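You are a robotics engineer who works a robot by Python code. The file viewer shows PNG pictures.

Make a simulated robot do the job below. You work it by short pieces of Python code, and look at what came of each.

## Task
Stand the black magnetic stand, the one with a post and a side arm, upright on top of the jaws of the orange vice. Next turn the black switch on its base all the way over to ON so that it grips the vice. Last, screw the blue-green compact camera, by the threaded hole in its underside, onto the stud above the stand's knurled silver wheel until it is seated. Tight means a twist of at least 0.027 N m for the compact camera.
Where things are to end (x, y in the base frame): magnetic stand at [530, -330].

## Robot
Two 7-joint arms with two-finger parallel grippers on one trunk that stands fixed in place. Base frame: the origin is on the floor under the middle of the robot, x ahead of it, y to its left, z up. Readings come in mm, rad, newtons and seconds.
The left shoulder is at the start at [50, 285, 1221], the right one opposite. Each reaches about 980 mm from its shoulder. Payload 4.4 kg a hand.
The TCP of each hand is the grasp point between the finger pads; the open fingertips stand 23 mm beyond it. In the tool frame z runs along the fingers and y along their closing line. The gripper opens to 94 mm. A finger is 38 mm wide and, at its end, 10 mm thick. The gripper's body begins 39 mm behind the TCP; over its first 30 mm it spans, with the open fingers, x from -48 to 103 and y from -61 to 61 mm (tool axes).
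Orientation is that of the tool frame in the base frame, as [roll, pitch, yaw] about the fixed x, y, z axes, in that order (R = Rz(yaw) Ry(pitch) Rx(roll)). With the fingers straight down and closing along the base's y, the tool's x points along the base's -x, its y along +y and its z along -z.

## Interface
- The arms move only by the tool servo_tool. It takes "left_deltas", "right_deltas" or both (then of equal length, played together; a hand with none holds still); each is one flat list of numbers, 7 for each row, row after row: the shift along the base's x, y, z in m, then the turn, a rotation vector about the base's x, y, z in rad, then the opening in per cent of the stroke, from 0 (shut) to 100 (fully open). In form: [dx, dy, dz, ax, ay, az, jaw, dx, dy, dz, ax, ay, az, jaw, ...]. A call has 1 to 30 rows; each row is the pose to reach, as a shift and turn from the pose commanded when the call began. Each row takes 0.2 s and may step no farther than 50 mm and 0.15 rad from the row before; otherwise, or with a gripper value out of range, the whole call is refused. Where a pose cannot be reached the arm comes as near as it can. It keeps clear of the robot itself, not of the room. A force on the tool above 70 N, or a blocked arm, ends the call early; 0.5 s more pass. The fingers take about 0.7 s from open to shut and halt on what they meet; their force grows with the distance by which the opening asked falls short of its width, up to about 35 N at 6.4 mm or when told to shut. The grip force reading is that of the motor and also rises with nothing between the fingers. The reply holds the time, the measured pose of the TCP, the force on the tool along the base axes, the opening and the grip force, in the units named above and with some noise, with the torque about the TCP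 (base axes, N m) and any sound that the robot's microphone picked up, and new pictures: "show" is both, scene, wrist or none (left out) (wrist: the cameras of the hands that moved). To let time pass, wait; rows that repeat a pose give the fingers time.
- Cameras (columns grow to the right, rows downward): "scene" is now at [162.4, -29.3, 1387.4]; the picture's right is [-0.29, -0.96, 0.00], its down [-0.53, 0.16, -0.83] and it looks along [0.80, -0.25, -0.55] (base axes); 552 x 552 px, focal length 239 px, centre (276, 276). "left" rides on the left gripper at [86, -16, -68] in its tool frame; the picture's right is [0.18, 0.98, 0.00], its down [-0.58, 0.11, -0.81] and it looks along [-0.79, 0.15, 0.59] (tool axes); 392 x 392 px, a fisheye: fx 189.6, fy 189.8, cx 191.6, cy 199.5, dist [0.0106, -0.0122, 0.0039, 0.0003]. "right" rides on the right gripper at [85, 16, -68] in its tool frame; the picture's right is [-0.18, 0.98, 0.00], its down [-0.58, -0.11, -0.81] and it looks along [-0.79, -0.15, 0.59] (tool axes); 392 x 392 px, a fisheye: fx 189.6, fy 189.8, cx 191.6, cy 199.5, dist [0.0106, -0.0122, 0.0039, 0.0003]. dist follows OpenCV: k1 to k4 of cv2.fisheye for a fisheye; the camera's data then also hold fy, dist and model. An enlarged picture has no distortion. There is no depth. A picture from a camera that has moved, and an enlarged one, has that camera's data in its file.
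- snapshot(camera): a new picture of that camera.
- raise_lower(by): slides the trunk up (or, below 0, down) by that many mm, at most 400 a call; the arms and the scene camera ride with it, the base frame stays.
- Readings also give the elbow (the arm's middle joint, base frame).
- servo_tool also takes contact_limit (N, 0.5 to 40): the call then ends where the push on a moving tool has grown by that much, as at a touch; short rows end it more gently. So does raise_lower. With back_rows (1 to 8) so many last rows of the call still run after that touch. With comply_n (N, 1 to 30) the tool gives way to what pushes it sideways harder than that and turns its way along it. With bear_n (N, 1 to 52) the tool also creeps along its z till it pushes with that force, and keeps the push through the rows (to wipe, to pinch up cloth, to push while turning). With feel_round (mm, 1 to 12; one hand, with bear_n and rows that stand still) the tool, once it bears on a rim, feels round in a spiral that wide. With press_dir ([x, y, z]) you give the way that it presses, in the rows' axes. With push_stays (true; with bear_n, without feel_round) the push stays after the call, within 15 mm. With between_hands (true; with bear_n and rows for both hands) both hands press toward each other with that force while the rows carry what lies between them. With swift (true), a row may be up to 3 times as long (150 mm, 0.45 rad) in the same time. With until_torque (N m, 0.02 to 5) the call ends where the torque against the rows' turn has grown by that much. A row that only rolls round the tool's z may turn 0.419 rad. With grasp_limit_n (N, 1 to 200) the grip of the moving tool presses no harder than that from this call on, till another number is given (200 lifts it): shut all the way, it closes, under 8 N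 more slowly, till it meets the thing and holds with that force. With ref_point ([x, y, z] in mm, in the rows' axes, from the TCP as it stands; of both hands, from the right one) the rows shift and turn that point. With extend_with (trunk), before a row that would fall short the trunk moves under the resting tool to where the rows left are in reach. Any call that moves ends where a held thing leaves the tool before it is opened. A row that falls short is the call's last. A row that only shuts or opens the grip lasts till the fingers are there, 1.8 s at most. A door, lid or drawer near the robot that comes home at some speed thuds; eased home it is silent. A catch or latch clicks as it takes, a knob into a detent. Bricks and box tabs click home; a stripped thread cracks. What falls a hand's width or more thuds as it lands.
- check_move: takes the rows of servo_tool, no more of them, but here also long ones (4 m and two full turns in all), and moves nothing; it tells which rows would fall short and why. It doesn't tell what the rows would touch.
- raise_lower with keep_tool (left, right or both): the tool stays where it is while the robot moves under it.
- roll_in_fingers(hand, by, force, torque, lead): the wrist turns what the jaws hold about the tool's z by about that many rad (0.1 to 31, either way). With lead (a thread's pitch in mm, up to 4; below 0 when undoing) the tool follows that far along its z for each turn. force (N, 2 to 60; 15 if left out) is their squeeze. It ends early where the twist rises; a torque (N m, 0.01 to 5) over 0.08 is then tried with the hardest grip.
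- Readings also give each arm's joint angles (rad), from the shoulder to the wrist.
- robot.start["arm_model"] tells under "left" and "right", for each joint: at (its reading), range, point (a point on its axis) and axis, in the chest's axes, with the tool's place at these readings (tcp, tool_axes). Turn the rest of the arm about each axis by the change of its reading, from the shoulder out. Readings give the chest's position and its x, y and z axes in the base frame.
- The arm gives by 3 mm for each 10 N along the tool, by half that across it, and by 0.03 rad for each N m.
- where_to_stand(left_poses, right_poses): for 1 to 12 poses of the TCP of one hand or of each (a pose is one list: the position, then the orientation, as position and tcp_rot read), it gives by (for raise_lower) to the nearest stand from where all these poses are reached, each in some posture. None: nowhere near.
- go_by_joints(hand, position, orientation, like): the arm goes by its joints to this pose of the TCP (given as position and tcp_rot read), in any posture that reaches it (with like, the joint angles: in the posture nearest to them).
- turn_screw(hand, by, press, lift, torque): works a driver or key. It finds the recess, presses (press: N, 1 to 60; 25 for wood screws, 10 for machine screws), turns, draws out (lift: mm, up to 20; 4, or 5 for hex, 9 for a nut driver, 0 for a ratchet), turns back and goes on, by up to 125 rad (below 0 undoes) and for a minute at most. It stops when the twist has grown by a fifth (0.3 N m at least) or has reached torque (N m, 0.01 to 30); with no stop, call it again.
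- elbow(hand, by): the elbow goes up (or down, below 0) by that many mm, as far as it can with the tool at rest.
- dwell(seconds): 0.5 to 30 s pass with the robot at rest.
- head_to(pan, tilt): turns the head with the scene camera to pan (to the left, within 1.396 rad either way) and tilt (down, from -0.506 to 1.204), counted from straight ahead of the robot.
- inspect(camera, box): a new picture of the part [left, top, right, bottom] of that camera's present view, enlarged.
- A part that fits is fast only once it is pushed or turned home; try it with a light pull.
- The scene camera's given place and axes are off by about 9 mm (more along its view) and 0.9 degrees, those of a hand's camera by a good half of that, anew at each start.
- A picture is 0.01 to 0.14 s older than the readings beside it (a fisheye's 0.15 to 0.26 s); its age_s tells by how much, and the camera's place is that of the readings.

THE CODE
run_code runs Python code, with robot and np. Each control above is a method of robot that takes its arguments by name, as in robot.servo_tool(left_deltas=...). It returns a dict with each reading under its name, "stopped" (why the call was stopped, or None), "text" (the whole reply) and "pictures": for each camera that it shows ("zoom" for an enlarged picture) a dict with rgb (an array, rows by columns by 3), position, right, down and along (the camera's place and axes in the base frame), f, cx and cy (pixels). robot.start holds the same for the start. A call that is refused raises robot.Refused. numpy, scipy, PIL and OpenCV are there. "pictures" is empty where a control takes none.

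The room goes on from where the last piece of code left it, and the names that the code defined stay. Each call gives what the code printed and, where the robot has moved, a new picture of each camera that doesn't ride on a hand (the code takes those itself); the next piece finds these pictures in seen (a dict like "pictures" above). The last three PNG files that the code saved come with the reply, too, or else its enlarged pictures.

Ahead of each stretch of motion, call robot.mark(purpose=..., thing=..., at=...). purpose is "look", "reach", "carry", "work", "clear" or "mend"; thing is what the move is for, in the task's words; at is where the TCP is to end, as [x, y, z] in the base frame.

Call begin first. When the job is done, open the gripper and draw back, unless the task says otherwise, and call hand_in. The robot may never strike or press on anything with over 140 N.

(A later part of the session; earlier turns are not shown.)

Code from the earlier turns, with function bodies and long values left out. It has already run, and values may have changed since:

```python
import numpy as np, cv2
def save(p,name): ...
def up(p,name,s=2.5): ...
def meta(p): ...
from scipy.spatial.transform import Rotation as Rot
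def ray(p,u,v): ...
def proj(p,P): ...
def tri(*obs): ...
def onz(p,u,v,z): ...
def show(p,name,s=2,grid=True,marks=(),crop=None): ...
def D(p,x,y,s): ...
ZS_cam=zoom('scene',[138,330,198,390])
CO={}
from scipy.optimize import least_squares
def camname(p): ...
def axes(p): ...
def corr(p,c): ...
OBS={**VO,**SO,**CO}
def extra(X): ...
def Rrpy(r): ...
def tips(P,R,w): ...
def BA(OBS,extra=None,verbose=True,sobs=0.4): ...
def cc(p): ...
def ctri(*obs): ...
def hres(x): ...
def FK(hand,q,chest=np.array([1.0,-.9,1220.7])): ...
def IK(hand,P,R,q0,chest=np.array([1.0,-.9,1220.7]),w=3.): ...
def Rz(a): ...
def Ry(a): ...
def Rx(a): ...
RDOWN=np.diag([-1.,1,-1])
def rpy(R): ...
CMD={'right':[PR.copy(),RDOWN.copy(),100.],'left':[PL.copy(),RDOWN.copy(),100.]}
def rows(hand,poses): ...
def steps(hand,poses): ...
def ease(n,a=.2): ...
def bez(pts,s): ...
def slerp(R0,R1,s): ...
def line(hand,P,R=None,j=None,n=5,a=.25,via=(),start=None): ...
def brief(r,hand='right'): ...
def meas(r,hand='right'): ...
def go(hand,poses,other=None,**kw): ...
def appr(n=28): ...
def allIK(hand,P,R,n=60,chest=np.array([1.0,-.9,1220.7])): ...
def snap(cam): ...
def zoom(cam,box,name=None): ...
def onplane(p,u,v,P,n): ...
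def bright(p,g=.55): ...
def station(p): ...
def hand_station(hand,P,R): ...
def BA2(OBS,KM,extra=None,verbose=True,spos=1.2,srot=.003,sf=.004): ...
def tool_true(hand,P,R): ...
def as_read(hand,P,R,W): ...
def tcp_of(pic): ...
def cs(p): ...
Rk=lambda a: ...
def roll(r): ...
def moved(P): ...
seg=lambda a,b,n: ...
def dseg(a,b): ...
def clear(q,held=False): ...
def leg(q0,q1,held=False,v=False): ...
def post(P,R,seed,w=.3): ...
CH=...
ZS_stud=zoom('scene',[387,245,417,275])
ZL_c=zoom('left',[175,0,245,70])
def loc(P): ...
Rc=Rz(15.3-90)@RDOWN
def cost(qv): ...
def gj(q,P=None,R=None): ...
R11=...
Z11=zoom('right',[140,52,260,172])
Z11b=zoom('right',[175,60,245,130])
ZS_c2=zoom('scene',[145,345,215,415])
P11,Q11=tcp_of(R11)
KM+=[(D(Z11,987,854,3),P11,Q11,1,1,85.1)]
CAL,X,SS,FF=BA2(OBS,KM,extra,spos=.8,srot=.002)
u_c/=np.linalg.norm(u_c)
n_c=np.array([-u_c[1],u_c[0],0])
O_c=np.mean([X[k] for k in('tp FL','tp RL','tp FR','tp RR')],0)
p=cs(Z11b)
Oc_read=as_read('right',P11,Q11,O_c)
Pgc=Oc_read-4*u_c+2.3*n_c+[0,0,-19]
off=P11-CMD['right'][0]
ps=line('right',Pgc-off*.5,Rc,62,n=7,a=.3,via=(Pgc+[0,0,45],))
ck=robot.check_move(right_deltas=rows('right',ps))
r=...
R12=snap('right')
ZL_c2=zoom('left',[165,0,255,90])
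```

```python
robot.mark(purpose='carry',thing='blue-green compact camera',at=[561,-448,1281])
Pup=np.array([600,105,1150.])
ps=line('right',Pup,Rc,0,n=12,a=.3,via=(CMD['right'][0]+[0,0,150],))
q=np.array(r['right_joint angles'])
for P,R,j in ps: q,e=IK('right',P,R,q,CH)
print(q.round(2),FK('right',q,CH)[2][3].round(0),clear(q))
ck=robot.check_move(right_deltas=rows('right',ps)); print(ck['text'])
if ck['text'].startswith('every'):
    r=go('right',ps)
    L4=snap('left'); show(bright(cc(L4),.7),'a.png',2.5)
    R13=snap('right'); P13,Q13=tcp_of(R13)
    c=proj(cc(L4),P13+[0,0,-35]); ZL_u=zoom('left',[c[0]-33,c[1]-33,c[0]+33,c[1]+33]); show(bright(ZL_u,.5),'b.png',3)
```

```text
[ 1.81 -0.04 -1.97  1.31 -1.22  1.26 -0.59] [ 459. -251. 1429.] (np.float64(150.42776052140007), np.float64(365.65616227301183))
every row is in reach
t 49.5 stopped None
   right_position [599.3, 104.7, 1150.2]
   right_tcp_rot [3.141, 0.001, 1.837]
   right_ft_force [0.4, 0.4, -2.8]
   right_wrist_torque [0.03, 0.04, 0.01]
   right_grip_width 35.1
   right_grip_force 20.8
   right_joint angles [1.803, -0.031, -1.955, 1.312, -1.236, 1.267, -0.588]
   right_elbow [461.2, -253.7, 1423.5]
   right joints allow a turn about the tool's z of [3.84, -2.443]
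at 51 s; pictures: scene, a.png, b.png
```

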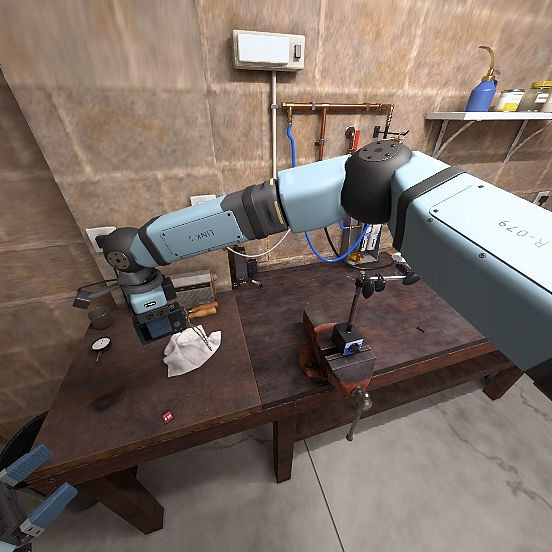

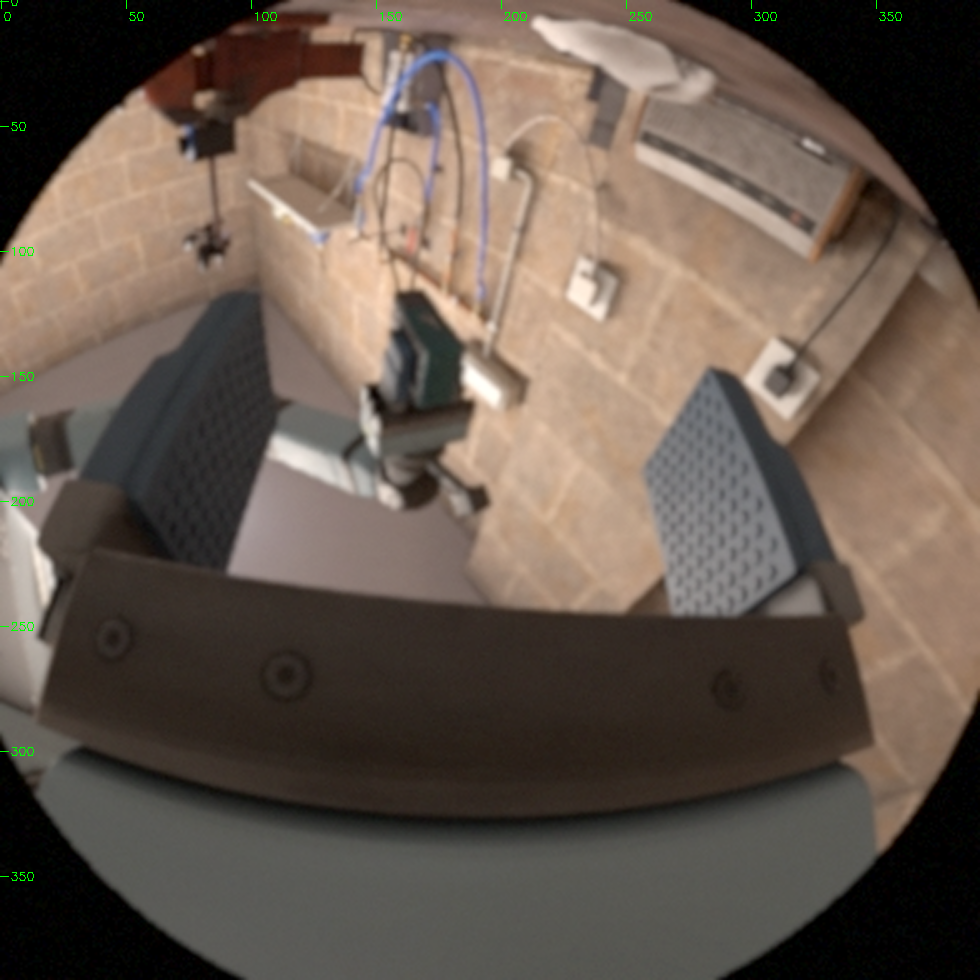

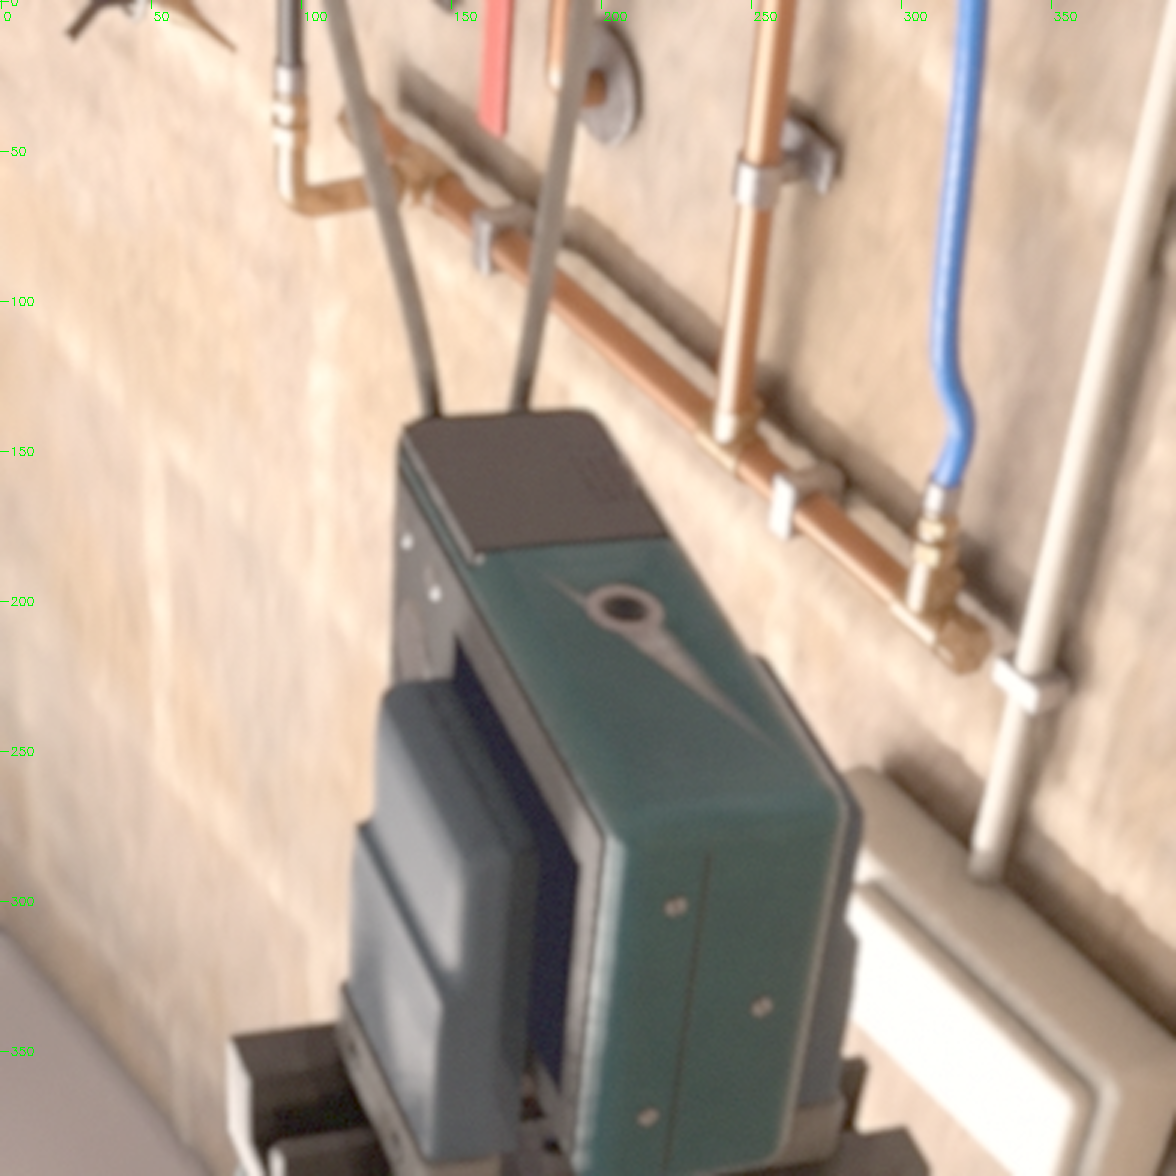

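```python
Z13=zoom('right',[115,80,255,220]); show(bright(Z13,.5),'a.png',3)
ZS_c3=zoom('scene',[120,275,220,375]); show(bright(ZS_c3,.7),'b.png',2)
p=cs(ZL_u)
def intool(W,P,Q): return (Q.T@(np.array(W)-P)).round(1)
zb=P13[2]-42
for k,uv in {'hole':(625,607),'door rear':(478,552),'door front':(669,535),'door far rear':(408,425),'door far front':(592,412)}.items(): print(k,intool(onz(*D(p,*uv,3),zb),P13,Q13))
for k,uv in {'scr BL':(578,868),'scr BR':(457,636)}.items(): print(k,intool(onz(*D(p,*uv,3),zb+11.5),P13,Q13))
P12,Q12=tcp_of(R12)
for k in('scr BL','scr BR','rec','tp FL','tp RL'): print('pre',k,intool(as_read('right',P11,Q11,X[k]),P12,Q12))
```

```text
hole [ 1.7 -1.3 42. ]
door rear [-12.2 -16.   42. ]
door front [-12.7  10.2  42. ]
door far rear [-41.3 -15.7  42.1]
door far front [-41.7  10.2  42.1]
scr BL [ 35.6 -19.   30.3]
scr BR [-12.  -18.3  30.5]
pre scr BL [ 32.6 -20.2  31.6]
pre scr BR [-16.8 -19.8  31.5]
pre rec [ 26.   -3.3 -18.9]
pre tp FL [ 37.2   7.3 -18.2]
pre tp RL [ 36.9 -13.5 -17.2]
at 52 s; pictures: a.png, b.png
```

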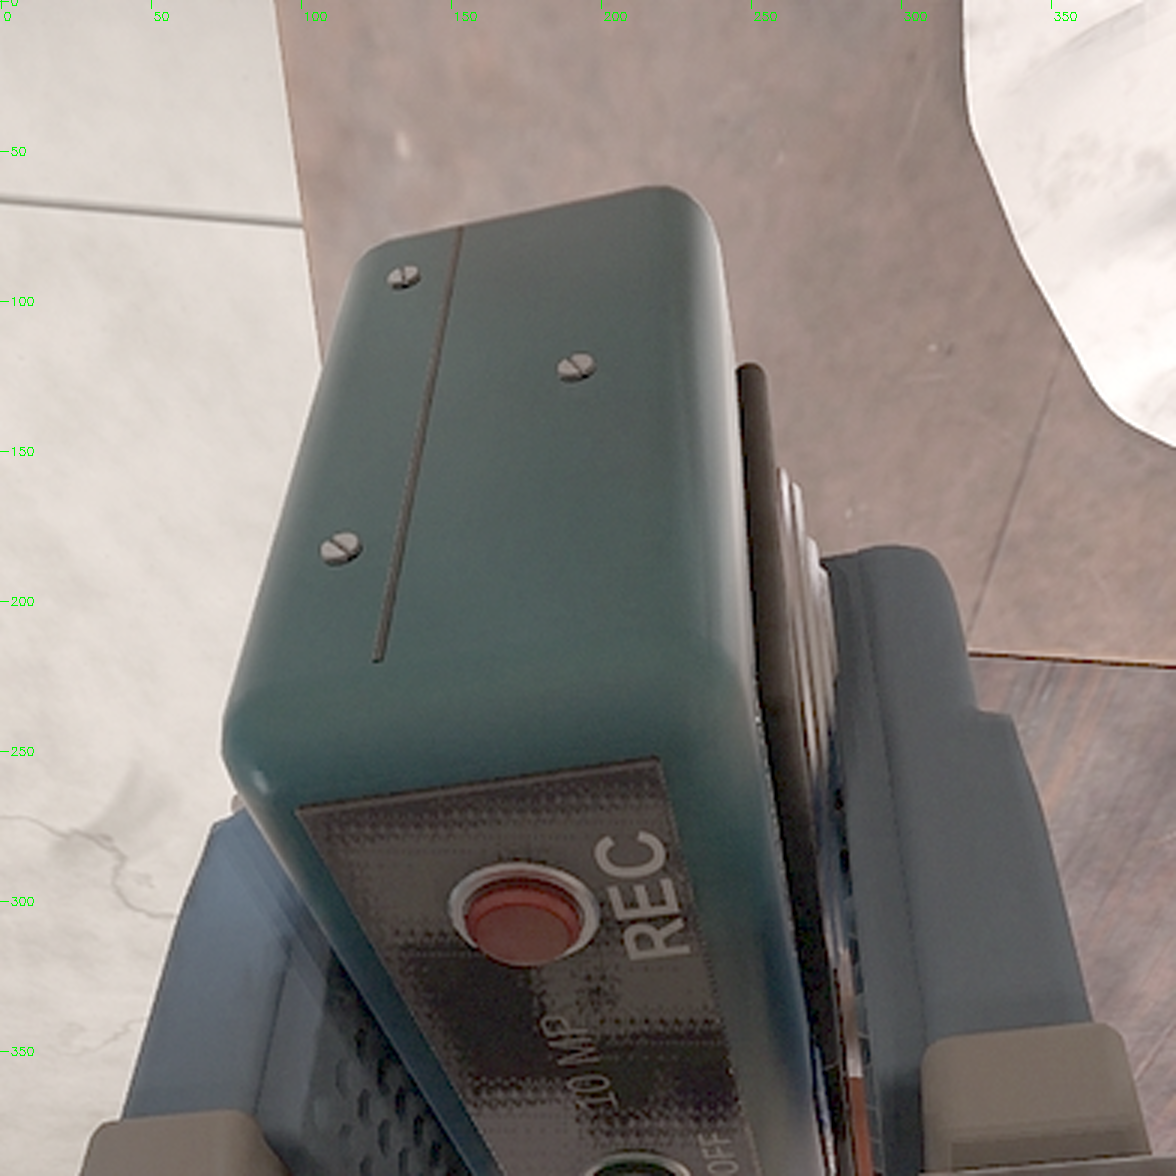

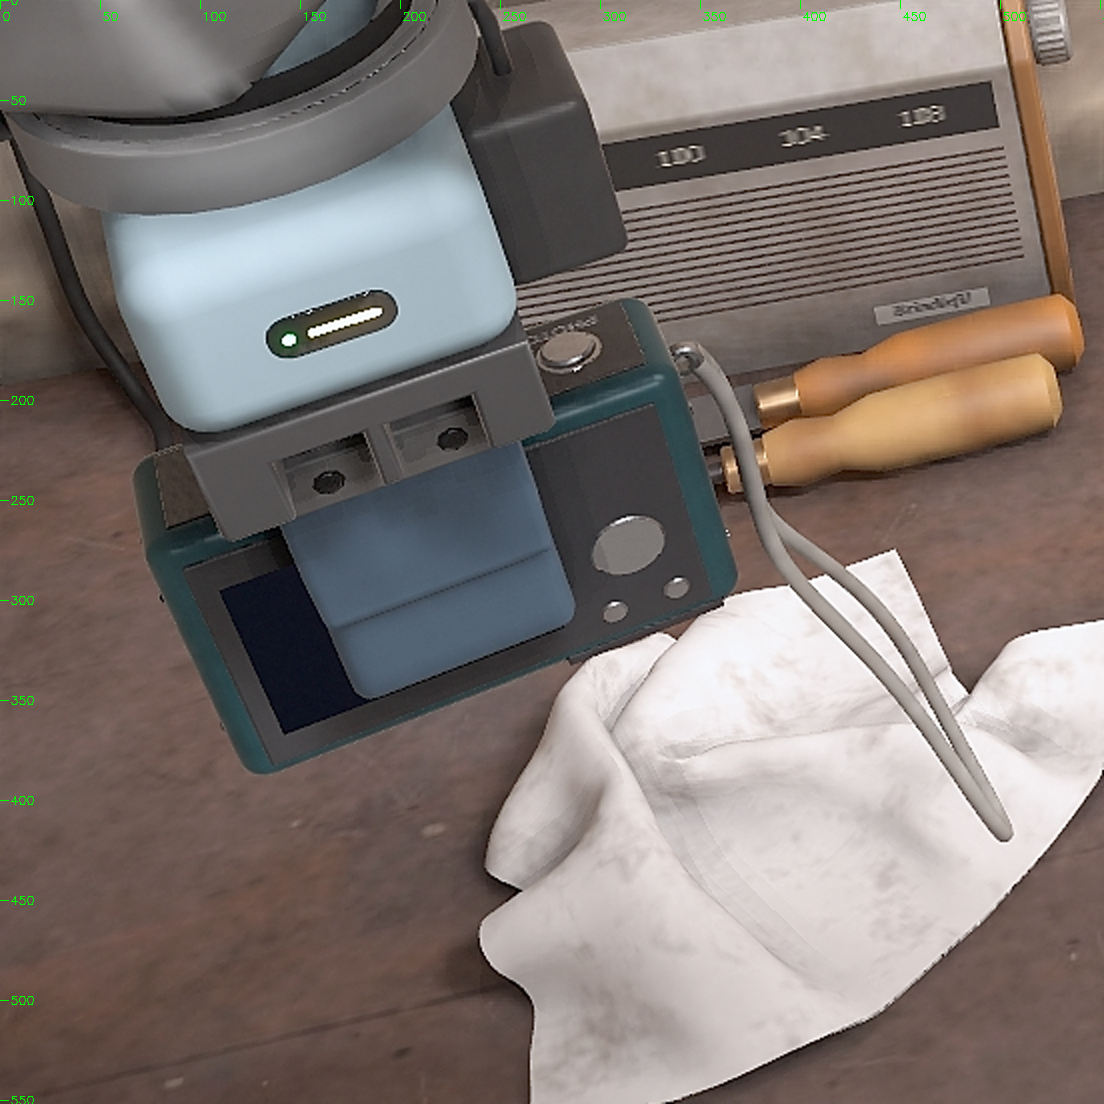

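```python
BP={k:loc(X[k]) for k in ('rec','photo','onoff','scr TL','scr TR','scr BL','scr BR','dial','tp FL','tp RL','tp RR','tp FR')}
for k,(a,b) in {'S1':((540,163),(359,232)),'S2':((569,397),(481,249)),'S3':((471,527),(332,336))}.items():
    W,e=tri(D(cs(ZL_c),*a,2.5),D(cs(Z11),*b,3)); BP[k]=loc(W); print(k,BP[k],e)
W,e=tri(D(cs(ZS_cam),722,715,2),D(cs(ZL_c),357,42,2.5),D(cs(ZS_c2),668,780,2)); print('door',loc(W),e); BP['door']=loc(W)
# body frame in the tool frame: x_tool=-u, y_tool=n, z_tool=-z
B0=np.diag([-1.,1,-1])
def fitpose(obs,P,Q,prior=None,x0=None):
    def res(x):
        R=Q@Rot.from_rotvec(x[3:6]).as_matrix()@B0; T=P+Q@x[:3]; r=[]
        for k,(p,u,v),sg,sh in obs:
            o,d=ray(p,u,v); r+=list(np.cross(T+R@BP[k]+(x[6:9] if sh==1 else x[9:12] if sh==2 else 0)-o,d)/sg)
        return np.r_[r,x[3:6]/.02,x[6:12]/1.5]
    s=least_squares(res,np.r_[[-4,-2,-19],np.zeros(9)]); return s.x,s.cost
ph=cc(Z13); pl=cs(ZL_u); psn=cs(ZS_c3)
obs=[(k,D(ph,*uv,3),.3,0) for k,uv in {'S1':(403,277),'S2':(576,367),'S3':(341,549),'rec':(524,930),'tp FL':(660,758),'tp RL':(297,808)}.items()]
obs+=[(k,D(pl,*uv,3),.4,1) for k,uv in {'S1':(676,907),'S2':(762,1007),'S3':(648,1116),'scr BL':(578,868),'scr BR':(457,636),'door':(479,558)}.items()]
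obs+=[(k,D(psn,*uv,2),.4,2) for k,uv in {'scr TL':(219,592),'scr BL':(285,735),'dial':(628,545),'photo':(566,349),'tp RL':(166,529),'tp RR':(645,365),'door':(569,660)}.items()]
x,c=fitpose(obs,P13,Q13); print(x[:3].round(2),np.degrees(x[3:6]).round(2),x[6:].round(1),c)
Rb=Q13@Rot.from_rotvec(x[3:6]).as_matrix()@B0; Tb=P13+Q13@x[:3]
for zb_ in (-60,-61,-62):
    W=onplane(*D(pl,625,607,3),Tb+x[6:9]+Rb@[0,0,zb_],Rb[:,2])-x[6:9]; print(zb_,'hole in body',(Rb.T@(W-Tb)).round(1),'in tool',intool(W,P13,Q13))
for k,uv in {'door rear':(478,552),'door front':(669,535),'ringL':(587,606),'ringR':(665,609)}.items():
    W=onplane(*D(pl,*uv,3),Tb+x[6:9]+Rb@[0,0,-61],Rb[:,2])-x[6:9]; print(k,(Rb.T@(W-Tb)).round(1))
xh=x.copy()
```

```text
S1 [-45.9  -7.9 -50. ] [0.2, 0.2]
S2 [-46.2   5.9 -32.1] [0.3, 0.3]
S3 [-46.3  -8.1 -16.2] [0.3, 0.3]
door [ 11.6 -14.2 -60. ] [0.2, 0.2, 0.4]
[ -2.8   -1.68 -19.67] [ 0.16  0.36 -0.09] [ 0.8  0.1  0.8 -0.3 -1.2  0. ] 8.146679382679565
-60 hole in body [ -0.6   1.3 -60. ] in tool [-1.8 -0.5 40.3]
-61 hole in body [ -2.1   0.7 -61. ] in tool [-0.4 -1.2 41.3]
-62 hole in body [ -3.5   0.1 -62. ] in tool [ 1.1 -1.8 42.3]
door rear [ 12.  -14.1 -61. ]
door front [ 12.4  12.3 -61. ]
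ringL [ -1.2  -4.1 -61. ]
ringR [ -3.2   5.7 -61. ]
at 52 s; pictures: none, as the robot has not moved
```

```python
HOLE=np.array([-1.2,-.8,41.])
Rst=lambda a: Rz(a)@RDOWN
Pn=np.array([578,-392,1325.])
ps=[]
for s in ease(22,.25):
    w=min(1,s/.85); ps.append((bez([CMD['right'][0],[600,70,1330],[605,-250,1345],Pn],s),Rst(-74.7+(20+74.7)*w),0))
print(steps('right',ps))
q=np.array(r['right_joint angles'])
for i,(P,R,j) in enumerate(ps):
    q,e=IK('right',P,R,q,CH)
    if i%3==0: print(P.round(0),q.round(2),round(e,1),FK('right',q,CH)[2][3].round(0),np.round(clear(q,True)),'strap',(P+R@[-70,0,120]).round(0))
ck=robot.check_move(right_deltas=rows('right',ps)); print(ck['text'])
```

```text
(np.float64(38.5), 0.118)
[ 600.  104. 1153.] [ 1.8  -0.03 -1.95  1.31 -1.23  1.27 -0.6 ] 0.0 [ 460. -254. 1427.] [148. 326.] strap [ 619.   37. 1033.]
[ 600.   89. 1194.] [ 1.85  0.02 -1.91  1.35 -1.22  1.32 -0.77] 0.0 [ 456. -273. 1447.] [161. 332.] strap [ 630.   26. 1074.]
[ 600.   29. 1259.] [ 1.92  0.17 -1.84  1.46 -1.2   1.42 -1.13] 0.0 [ 444. -336. 1475.] [184. 303.] strap [ 649.  -21. 1139.]
[ 600.  -67. 1303.] [ 1.96  0.38 -1.79  1.58 -1.21  1.5  -1.55] 0.0 [ 418. -424. 1485.] [194. 226.] strap [ 663.  -97. 1183.]
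[ 597. -179. 1326.] [ 1.98  0.62 -1.77  1.68 -1.23  1.58 -2.01] 0.0 [ 375. -512. 1476.] [194. 129.] strap [ 667. -186. 1206.]
[ 591. -290. 1332.] [ 1.99  0.84 -1.76  1.73 -1.28  1.65 -2.52] 0.0 [ 321. -584. 1455.] [185.  48.] strap [ 658. -273. 1212.]
[ 582. -370. 1328.] [ 2.    0.99 -1.77  1.74 -1.31  1.69 -2.74] 0.0 [ 277. -625. 1437.] [175.  44.] strap [ 648. -346. 1208.]
[ 578. -392. 1325.] [ 2.    1.03 -1.77  1.74 -1.33  1.7  -2.78] 0.0 [ 264. -635. 1431.] [172.  29.] strap [ 644. -368. 1205.]
every row is in reach
at 52 s; pictures: scene
```

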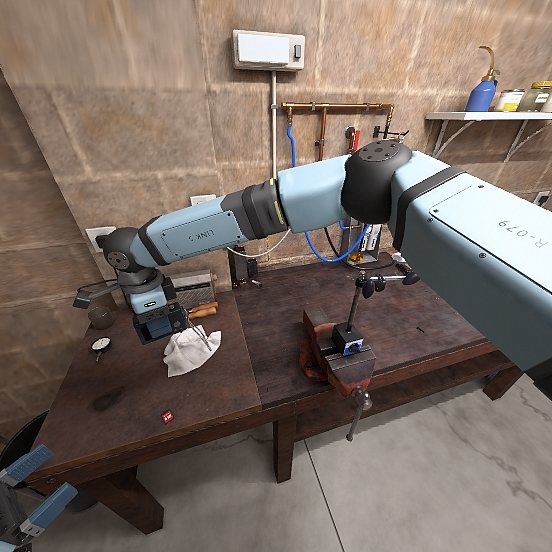

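```python
r=go('right',ps)
R14=snap('right'); P14,Q14=tcp_of(R14); print(P14)
show(cc(R14),'a.png',2.5,marks=[[561,-448.5,1231],[561,-448.5,1240],[535,-326.5,1226]])
c=proj(cc(R14),[561,-448.5,1233]); Z14=zoom('right',[c[0]-35,c[1]-35,c[0]+35,c[1]+35]); show(Z14,'b.png',3)
ZS_n=zoom('scene',[350,205,440,295]); show(ZS_n,'c.png',2)
```

```text
t 57.0 stopped None
   right_position [577.5, -394.3, 1325.8]
   right_tcp_rot [-3.141, 0.002, -2.794]
   right_ft_force [0.3, -0.5, -1.7]
   right_wrist_torque [-0.03, 0.01, 0.01]
   right_grip_width 35.1
   right_grip_force 20.9
   right_joint angles [1.993, 1.031, -1.759, 1.744, -1.33, 1.705, -2.784]
   right_elbow [263.2, -636.7, 1426.9]
   right joints allow a turn about the tool's z of [5.934, -0.175]
[ 579.00599262 -393.86817951 1325.44003149]
at 57 s; pictures: scene, a.png, b.png, c.png
```

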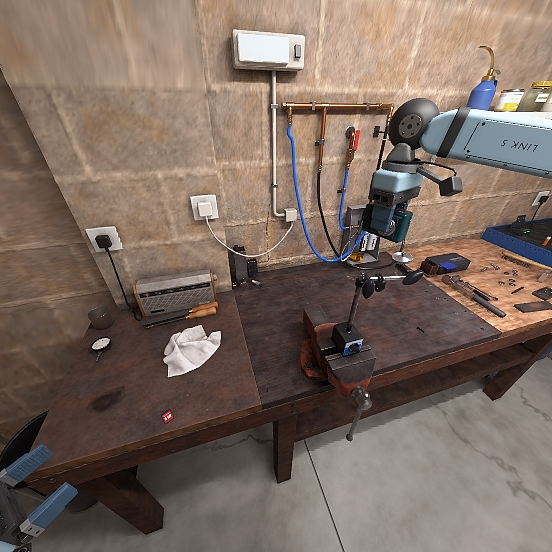

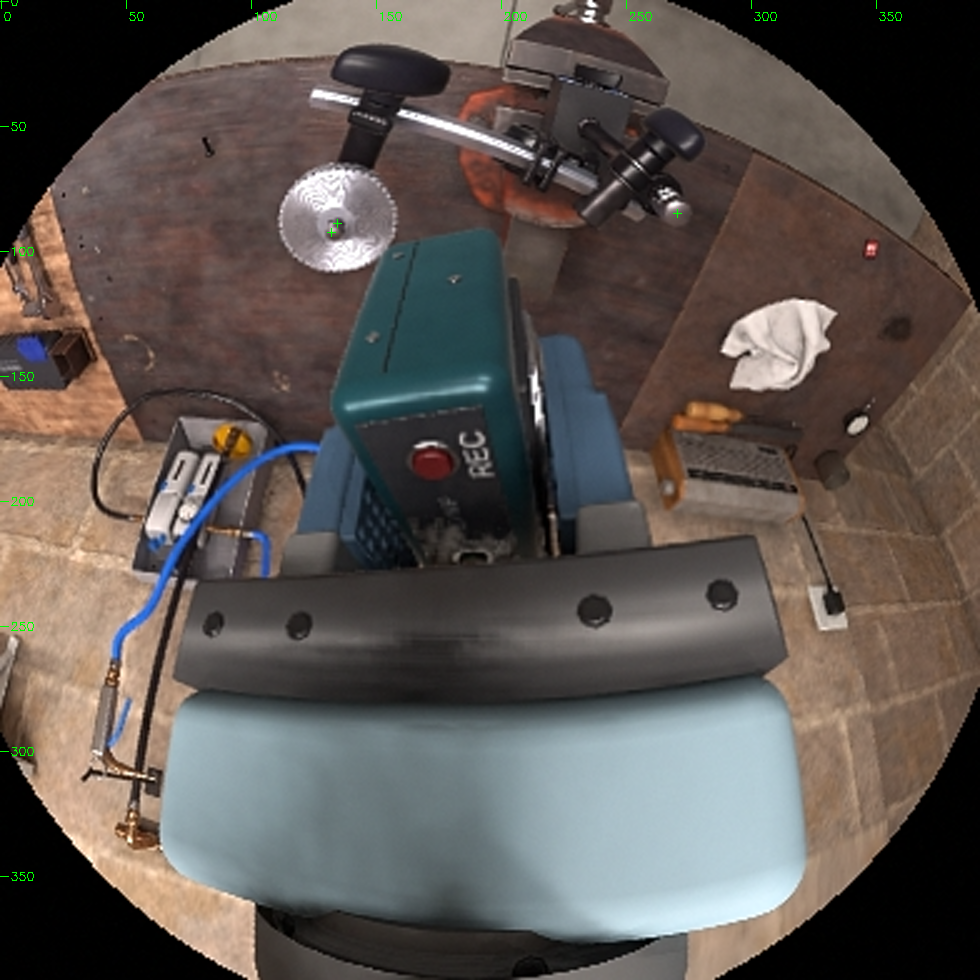

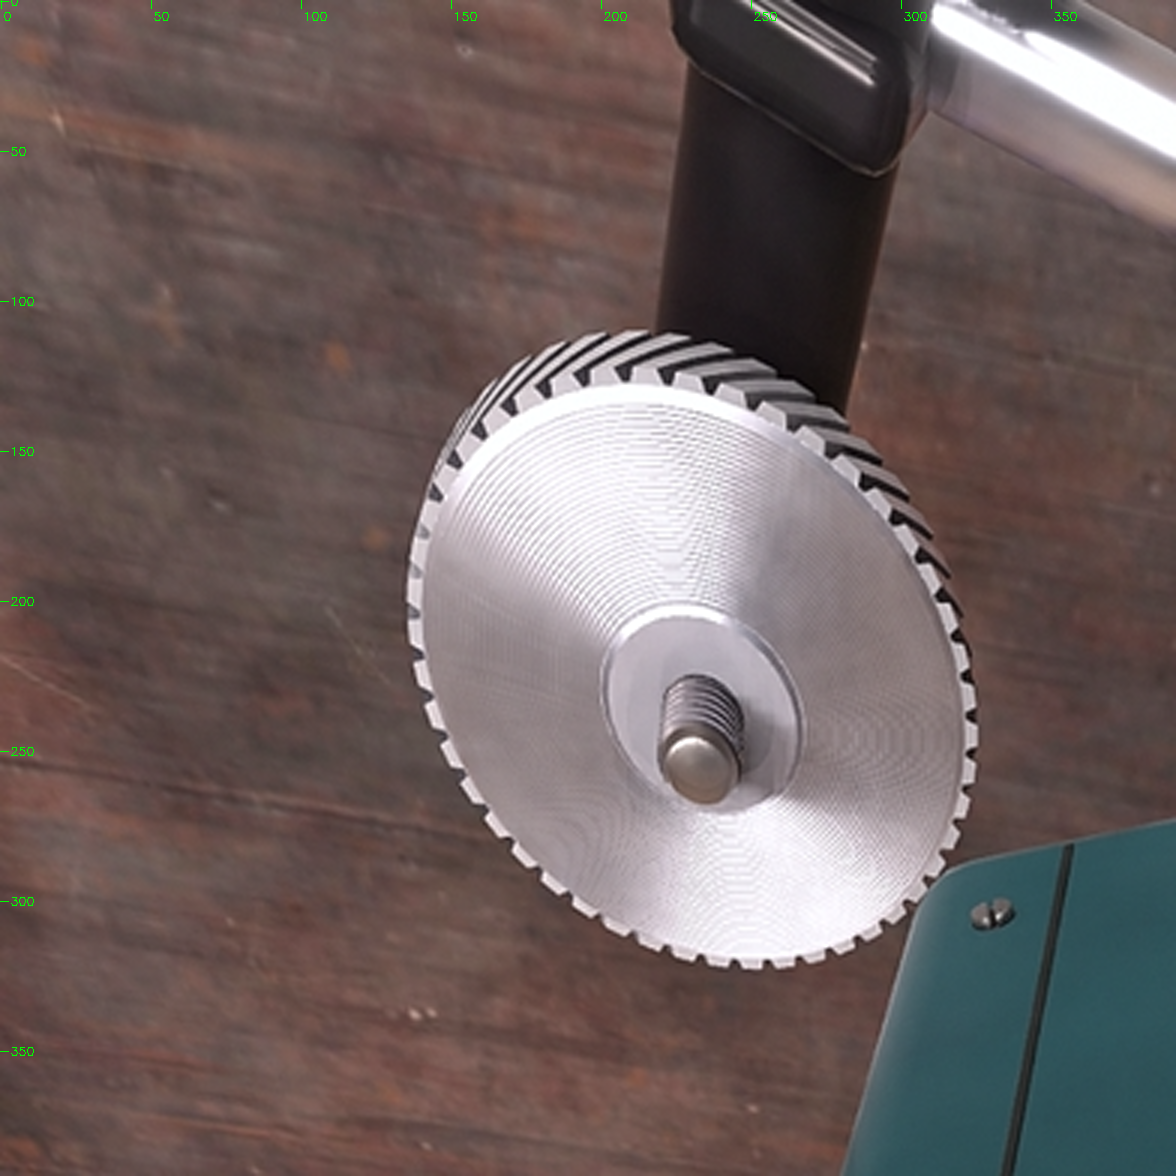

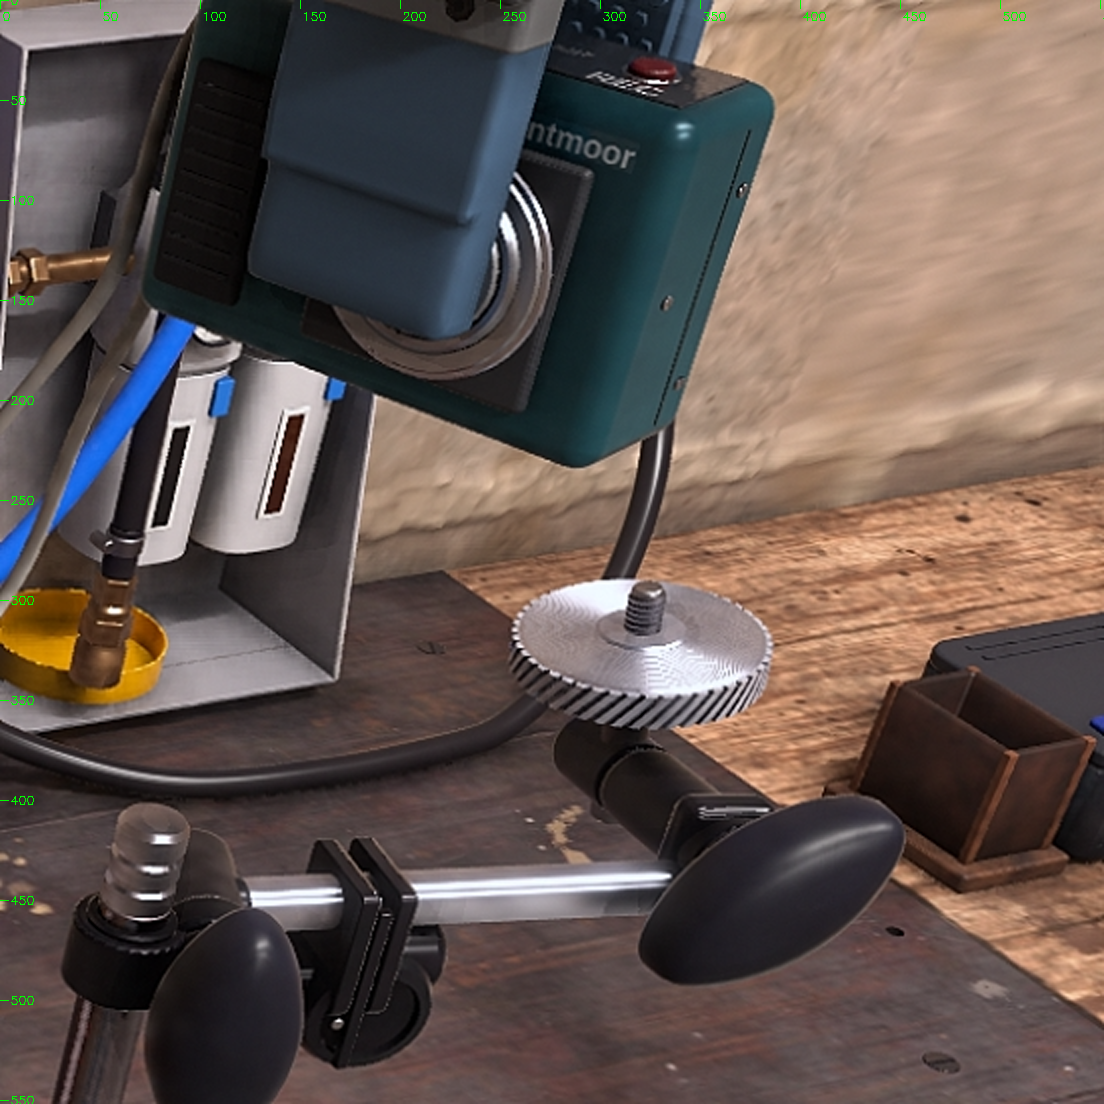

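```python
def bodyW(P,Q,k): 
    b=BP[k] if isinstance(k,str) else np.array(k); return P+Q@(xh[:3]+Rot.from_rotvec(xh[3:6]).as_matrix()@B0@b)
psn=cs(ZS_n); es=[]
for k,uv in {'S3':(742,190),'S2':(667,302),'S1':(680,384),'rec':(653,66)}.items():
    o,d=ray(*D(psn,*uv,2)); W=bodyW(P14,Q14,k); e=W-(o+d*((W-o)@d)); es.append(e); print(k,e.round(2))
es=np.mean(es,0); psn2=dict(psn); psn2['position']=psn['position']+es
for nm,a,b in [('top',(700,770),(649,589)),('foot',(703,712),(642,628))]:
    print(nm,tri(D(cc(Z14),*a,3),D(psn,*b,2)),tri(D(cc(Z14),*a,3),D(psn2,*b,2)))
print('foot',tri(D(cc(Z14),703,712,3),D(cs(ZS_stud),556,455,2)),'top',tri(D(cc(Z14),700,770,3),D(cs(ZS_stud),570,347,2)))
ft=tri(D(cc(Z14),703,712,3),D(psn2,642,628,2))[0]
rim=np.array([onz(*D(cc(Z14),*uv,3),ft[2]-.5) for uv in [(408,600),(440,740),(530,868),(650,950),(755,969),(870,940),(960,830),(977,740),(940,580),(835,450),(720,380),(640,366),(545,382),(450,465)]])
s=least_squares(lambda c:np.hypot(rim[:,0]-c[0],rim[:,1]-c[1])-c[2],[561,-448,21]); print('wheel',s.x.round(2),s.fun.round(2))
print(CMD['right'][0],P14,tcp_of(snap('right'))[0],np.degrees(Rot.from_matrix(Q14@Rst(20).T).as_rotvec()))
```

```text
S3 [-0.21 -0.82  1.38]
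S2 [-0.17 -0.83  1.32]
S1 [ 0.3  -0.63  1.68]
rec [-0.32 -0.59  0.65]
top (array([ 561.2, -446.8, 1239.6]), [0.4, 0.4]) (array([ 560.3, -446.4, 1241.6]), [0.6, 0.6])
foot (array([ 560.7, -448. , 1231.3]), [0.2, 0.2]) (array([ 559.8, -447.6, 1233.2]), [0.3, 0.3])
foot (array([ 560.6, -448.1, 1231.1]), [0.3, 0.3]) top (array([ 561.2, -446.6, 1240. ]), [0.3, 0.3])
wheel [ 559.73 -447.65   21.56] [ 0.3   0.67  0.53  0.19 -0.65 -0.79 -0.13  0.42  0.76  0.33  0.   -0.35
 -0.65 -0.63]
[ 578. -392. 1325.] [ 579.00599262 -393.86817951 1325.44003149] [ 579.10348559 -393.6728692  1325.43589783] [ 0.03769343 -0.08751753 -0.00803924]
at 57 s; pictures: none, as the robot has not moved
```

```python
rimH=[(408,600),(413,660),(440,740),(487,822),(545,882),(607,928),(680,959),(755,969),(815,962),(872,938),(920,905),(957,838),(977,760),(972,690),(956,620),(925,555),(865,480),(805,428),(735,386),(650,366),(565,375),(498,415),(445,478),(420,540)]
rimS=[(217,465),(222,430),(255,395),(300,368),(375,340),(450,326),(680,346),(780,381),(860,430),(888,470),(894,505),(878,548),(820,590),(755,617),(670,631),(580,633),(480,622),(395,603),(310,568),(245,522)]
def fitwheel(sets):
    def res(x):
        n=np.array([x[3],x[4],1.]); n/=np.linalg.norm(n); r=[]
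        for p,pts,s_,w in sets:
            for uv in pts:
                W=onplane(*D(p,*uv,s_),x[:3],n); r.append(w*(np.linalg.norm(W-x[:3])-x[5]))
        return np.array(r)
    s=least_squares(res,[560.5,-448,1231,0,0,21.5]); J=s.jac; cov=np.linalg.inv(J.T@J)*np.mean(s.fun**2)
    print(s.x.round(3),'tilt deg',np.degrees(np.arctan(s.x[3:5])).round(2),'+-',np.degrees(np.sqrt(np.diag(cov))[3:5]).round(2),'rms',s.fun.std().round(3)); return s.x
wx=fitwheel([(cc(Z14),rimH,3,1),(cs(ZS_stud),rimS,2,.5)])
def circ3(c,n,rad,N=48):
    n=np.array(n)/np.linalg.norm(n); a=np.cross(n,[1,0,0]); a/=np.linalg.norm(a); b=np.cross(n,a)
    return [c+rad*(a*np.cos(t)+b*np.sin(t)) for t in np.linspace(0,2*np.pi,N,endpoint=False)]
nS=np.array([wx[3],wx[4],1.]); nS/=np.linalg.norm(nS)
mk=circ3(wx[:3],nS,wx[5])+[wx[:3]+nS*.5,wx[:3]+nS*9.3]
show(cc(Z14),'a.png',3,marks=mk); show(cs(ZS_stud),'b.png',2,marks=mk)
c=proj(cc(L4),[545,-420,1215]); ZL_s=zoom('left',[c[0]-25,c[1]-25,c[0]+25,c[1]+40]); show(bright(cs(ZL_s),.6),'c.png',2.5,marks=mk[::4])
```

```text
[ 5.611350e+02 -4.482070e+02  1.229207e+03  4.200000e-02  1.450000e-01
  2.189700e+01] tilt deg [2.42 8.28] +- [0.38 0.37] rms 0.244
at 57 s; pictures: a.png, b.png, c.png
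```

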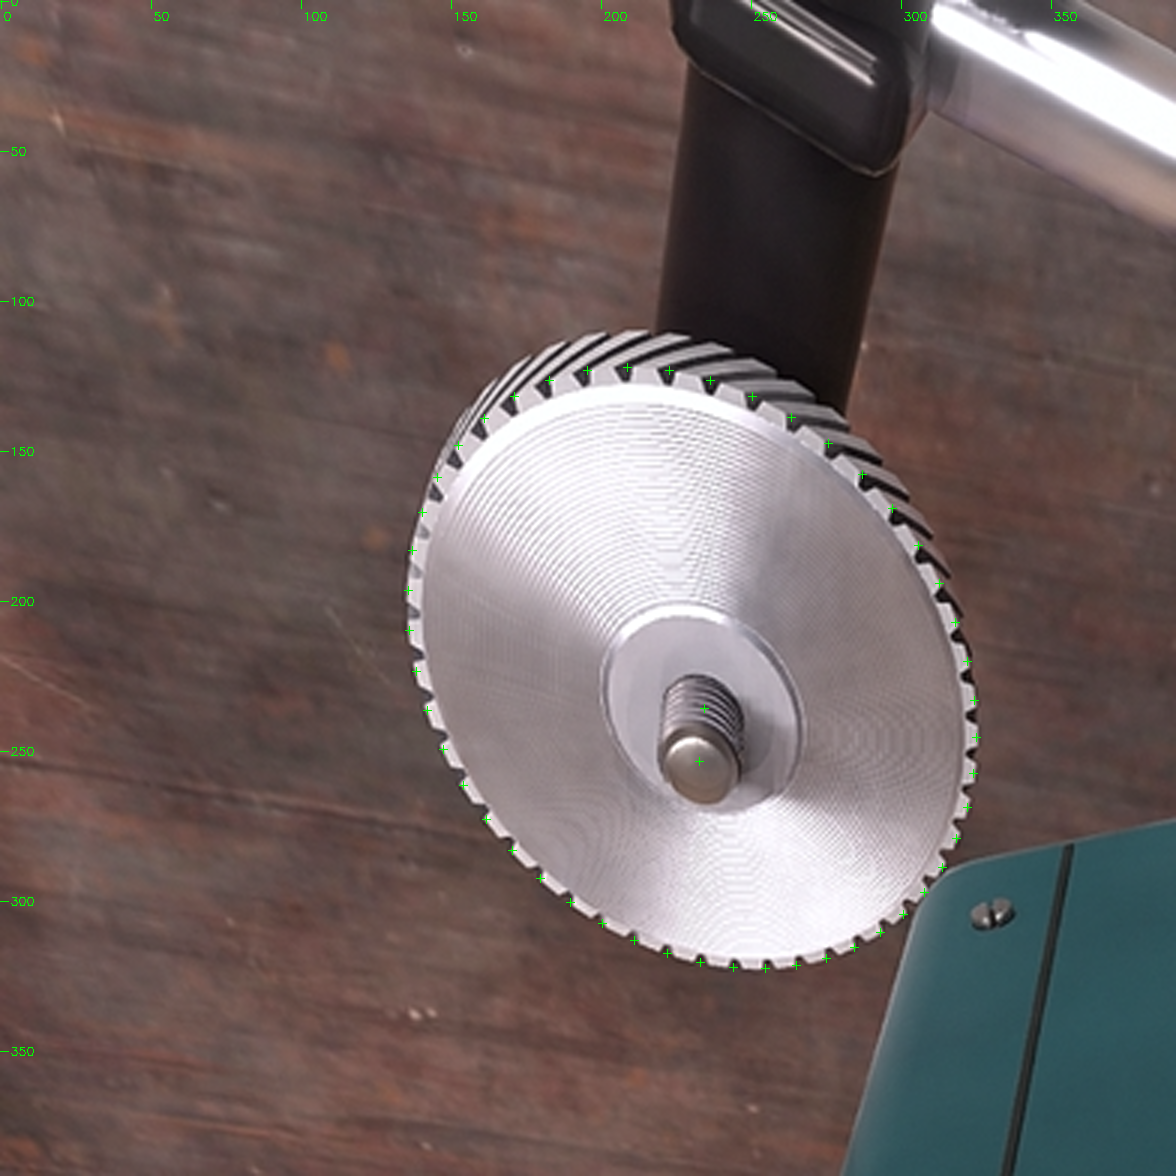

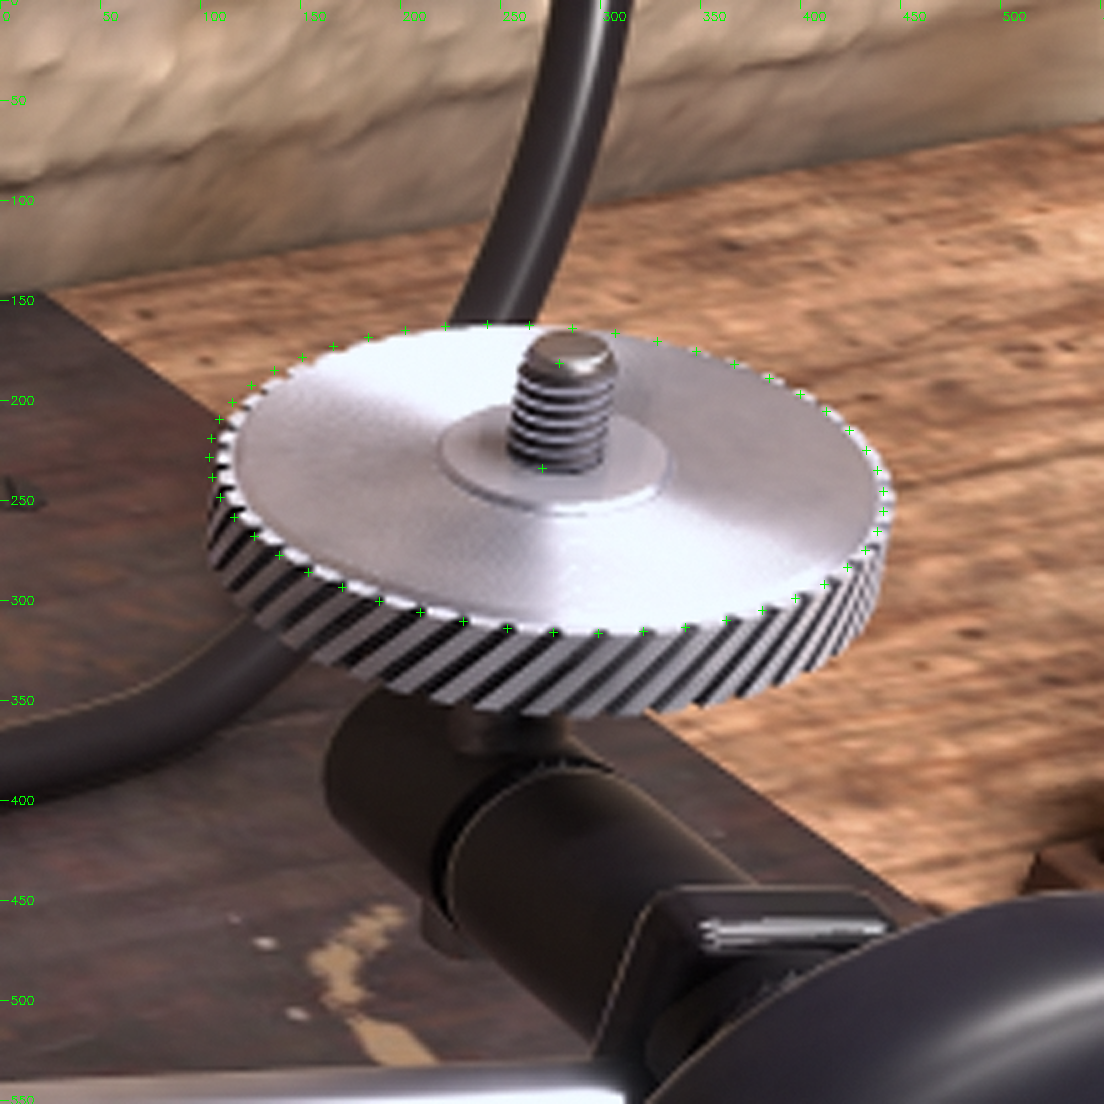

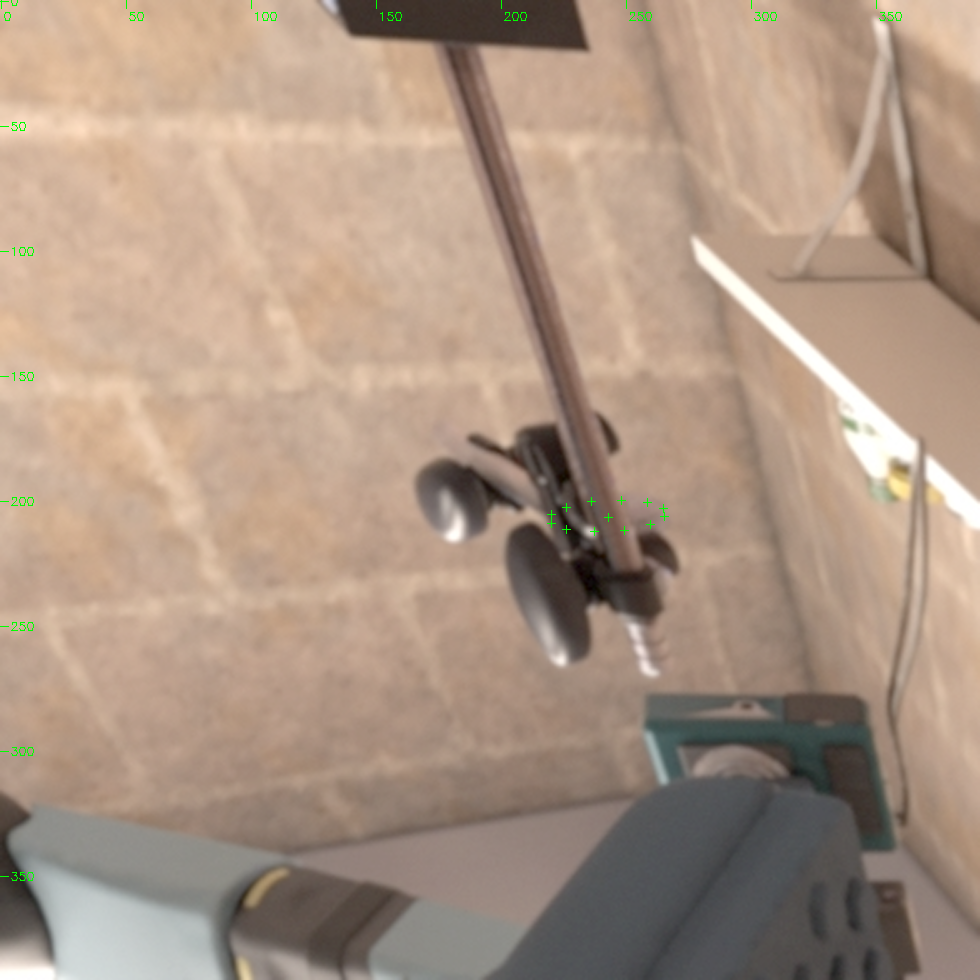

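```python
rimS0=[(666,275),(675,255),(705,237),(750,227),(850,229),(900,243),(928,262),(934,278),(925,296),(890,311),(840,319),(790,319),(735,312),(690,298)]
def fitwheel2(sets):
    def res(x):
        n=np.array([x[3],x[4],1.]); n/=np.linalg.norm(n); r=[]
        for i,(p,pts,s_,w) in enumerate(sets):
            c=x[:3]+(x[6+3*(i-1):9+3*(i-1)] if i else 0)
            for uv in pts: r.append(w*(np.linalg.norm(onplane(*D(p,*uv,s_),c,n)-c)-x[5])/.1)
        return np.r_[r,x[6:]/1.5]
    s=least_squares(res,np.r_[560.5,-448,1231,0,0,21.5,np.zeros(3*len(sets)-3)]); J=s.jac; cov=np.linalg.inv(J.T@J)*np.mean(s.fun**2)
    print(s.x.round(2),'tilt deg',np.degrees(np.arctan(s.x[3:5])).round(2),'+-',np.degrees(np.sqrt(np.diag(cov))[3:5]).round(2),'rms',s.fun.std().round(3)); return s.x
wx=fitwheel2([(cc(Z14),rimH,3,1),(cs(ZS_stud),rimS,2,.6)])
# side rod direction from two views (planes through its edges)
Z14b=zoom('right',[115,15,255,155]); show(Z14b,'a.png',3)
ZL_h=zoom('left',[75,105,115,145]); show(bright(cs(ZL_h),.6),'b.png',2.5,marks=[P14+Q14@HOLE]+[bodyW(P14,Q14,b) for b in([-46,16.5,-60],[46,16.5,-60],[-46,-16.5,-60],[46,-16.5,-60])])
```

```text
[ 5.60950e+02 -4.47900e+02  1.22999e+03  4.00000e-02  1.50000e-01
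  2.18100e+01 -9.00000e-01 -2.20000e-01 -3.60000e-01] tilt deg [2.54 8.4 ] +- [0.18 0.18] rms 1.231
at 57 s; pictures: a.png, b.png
```

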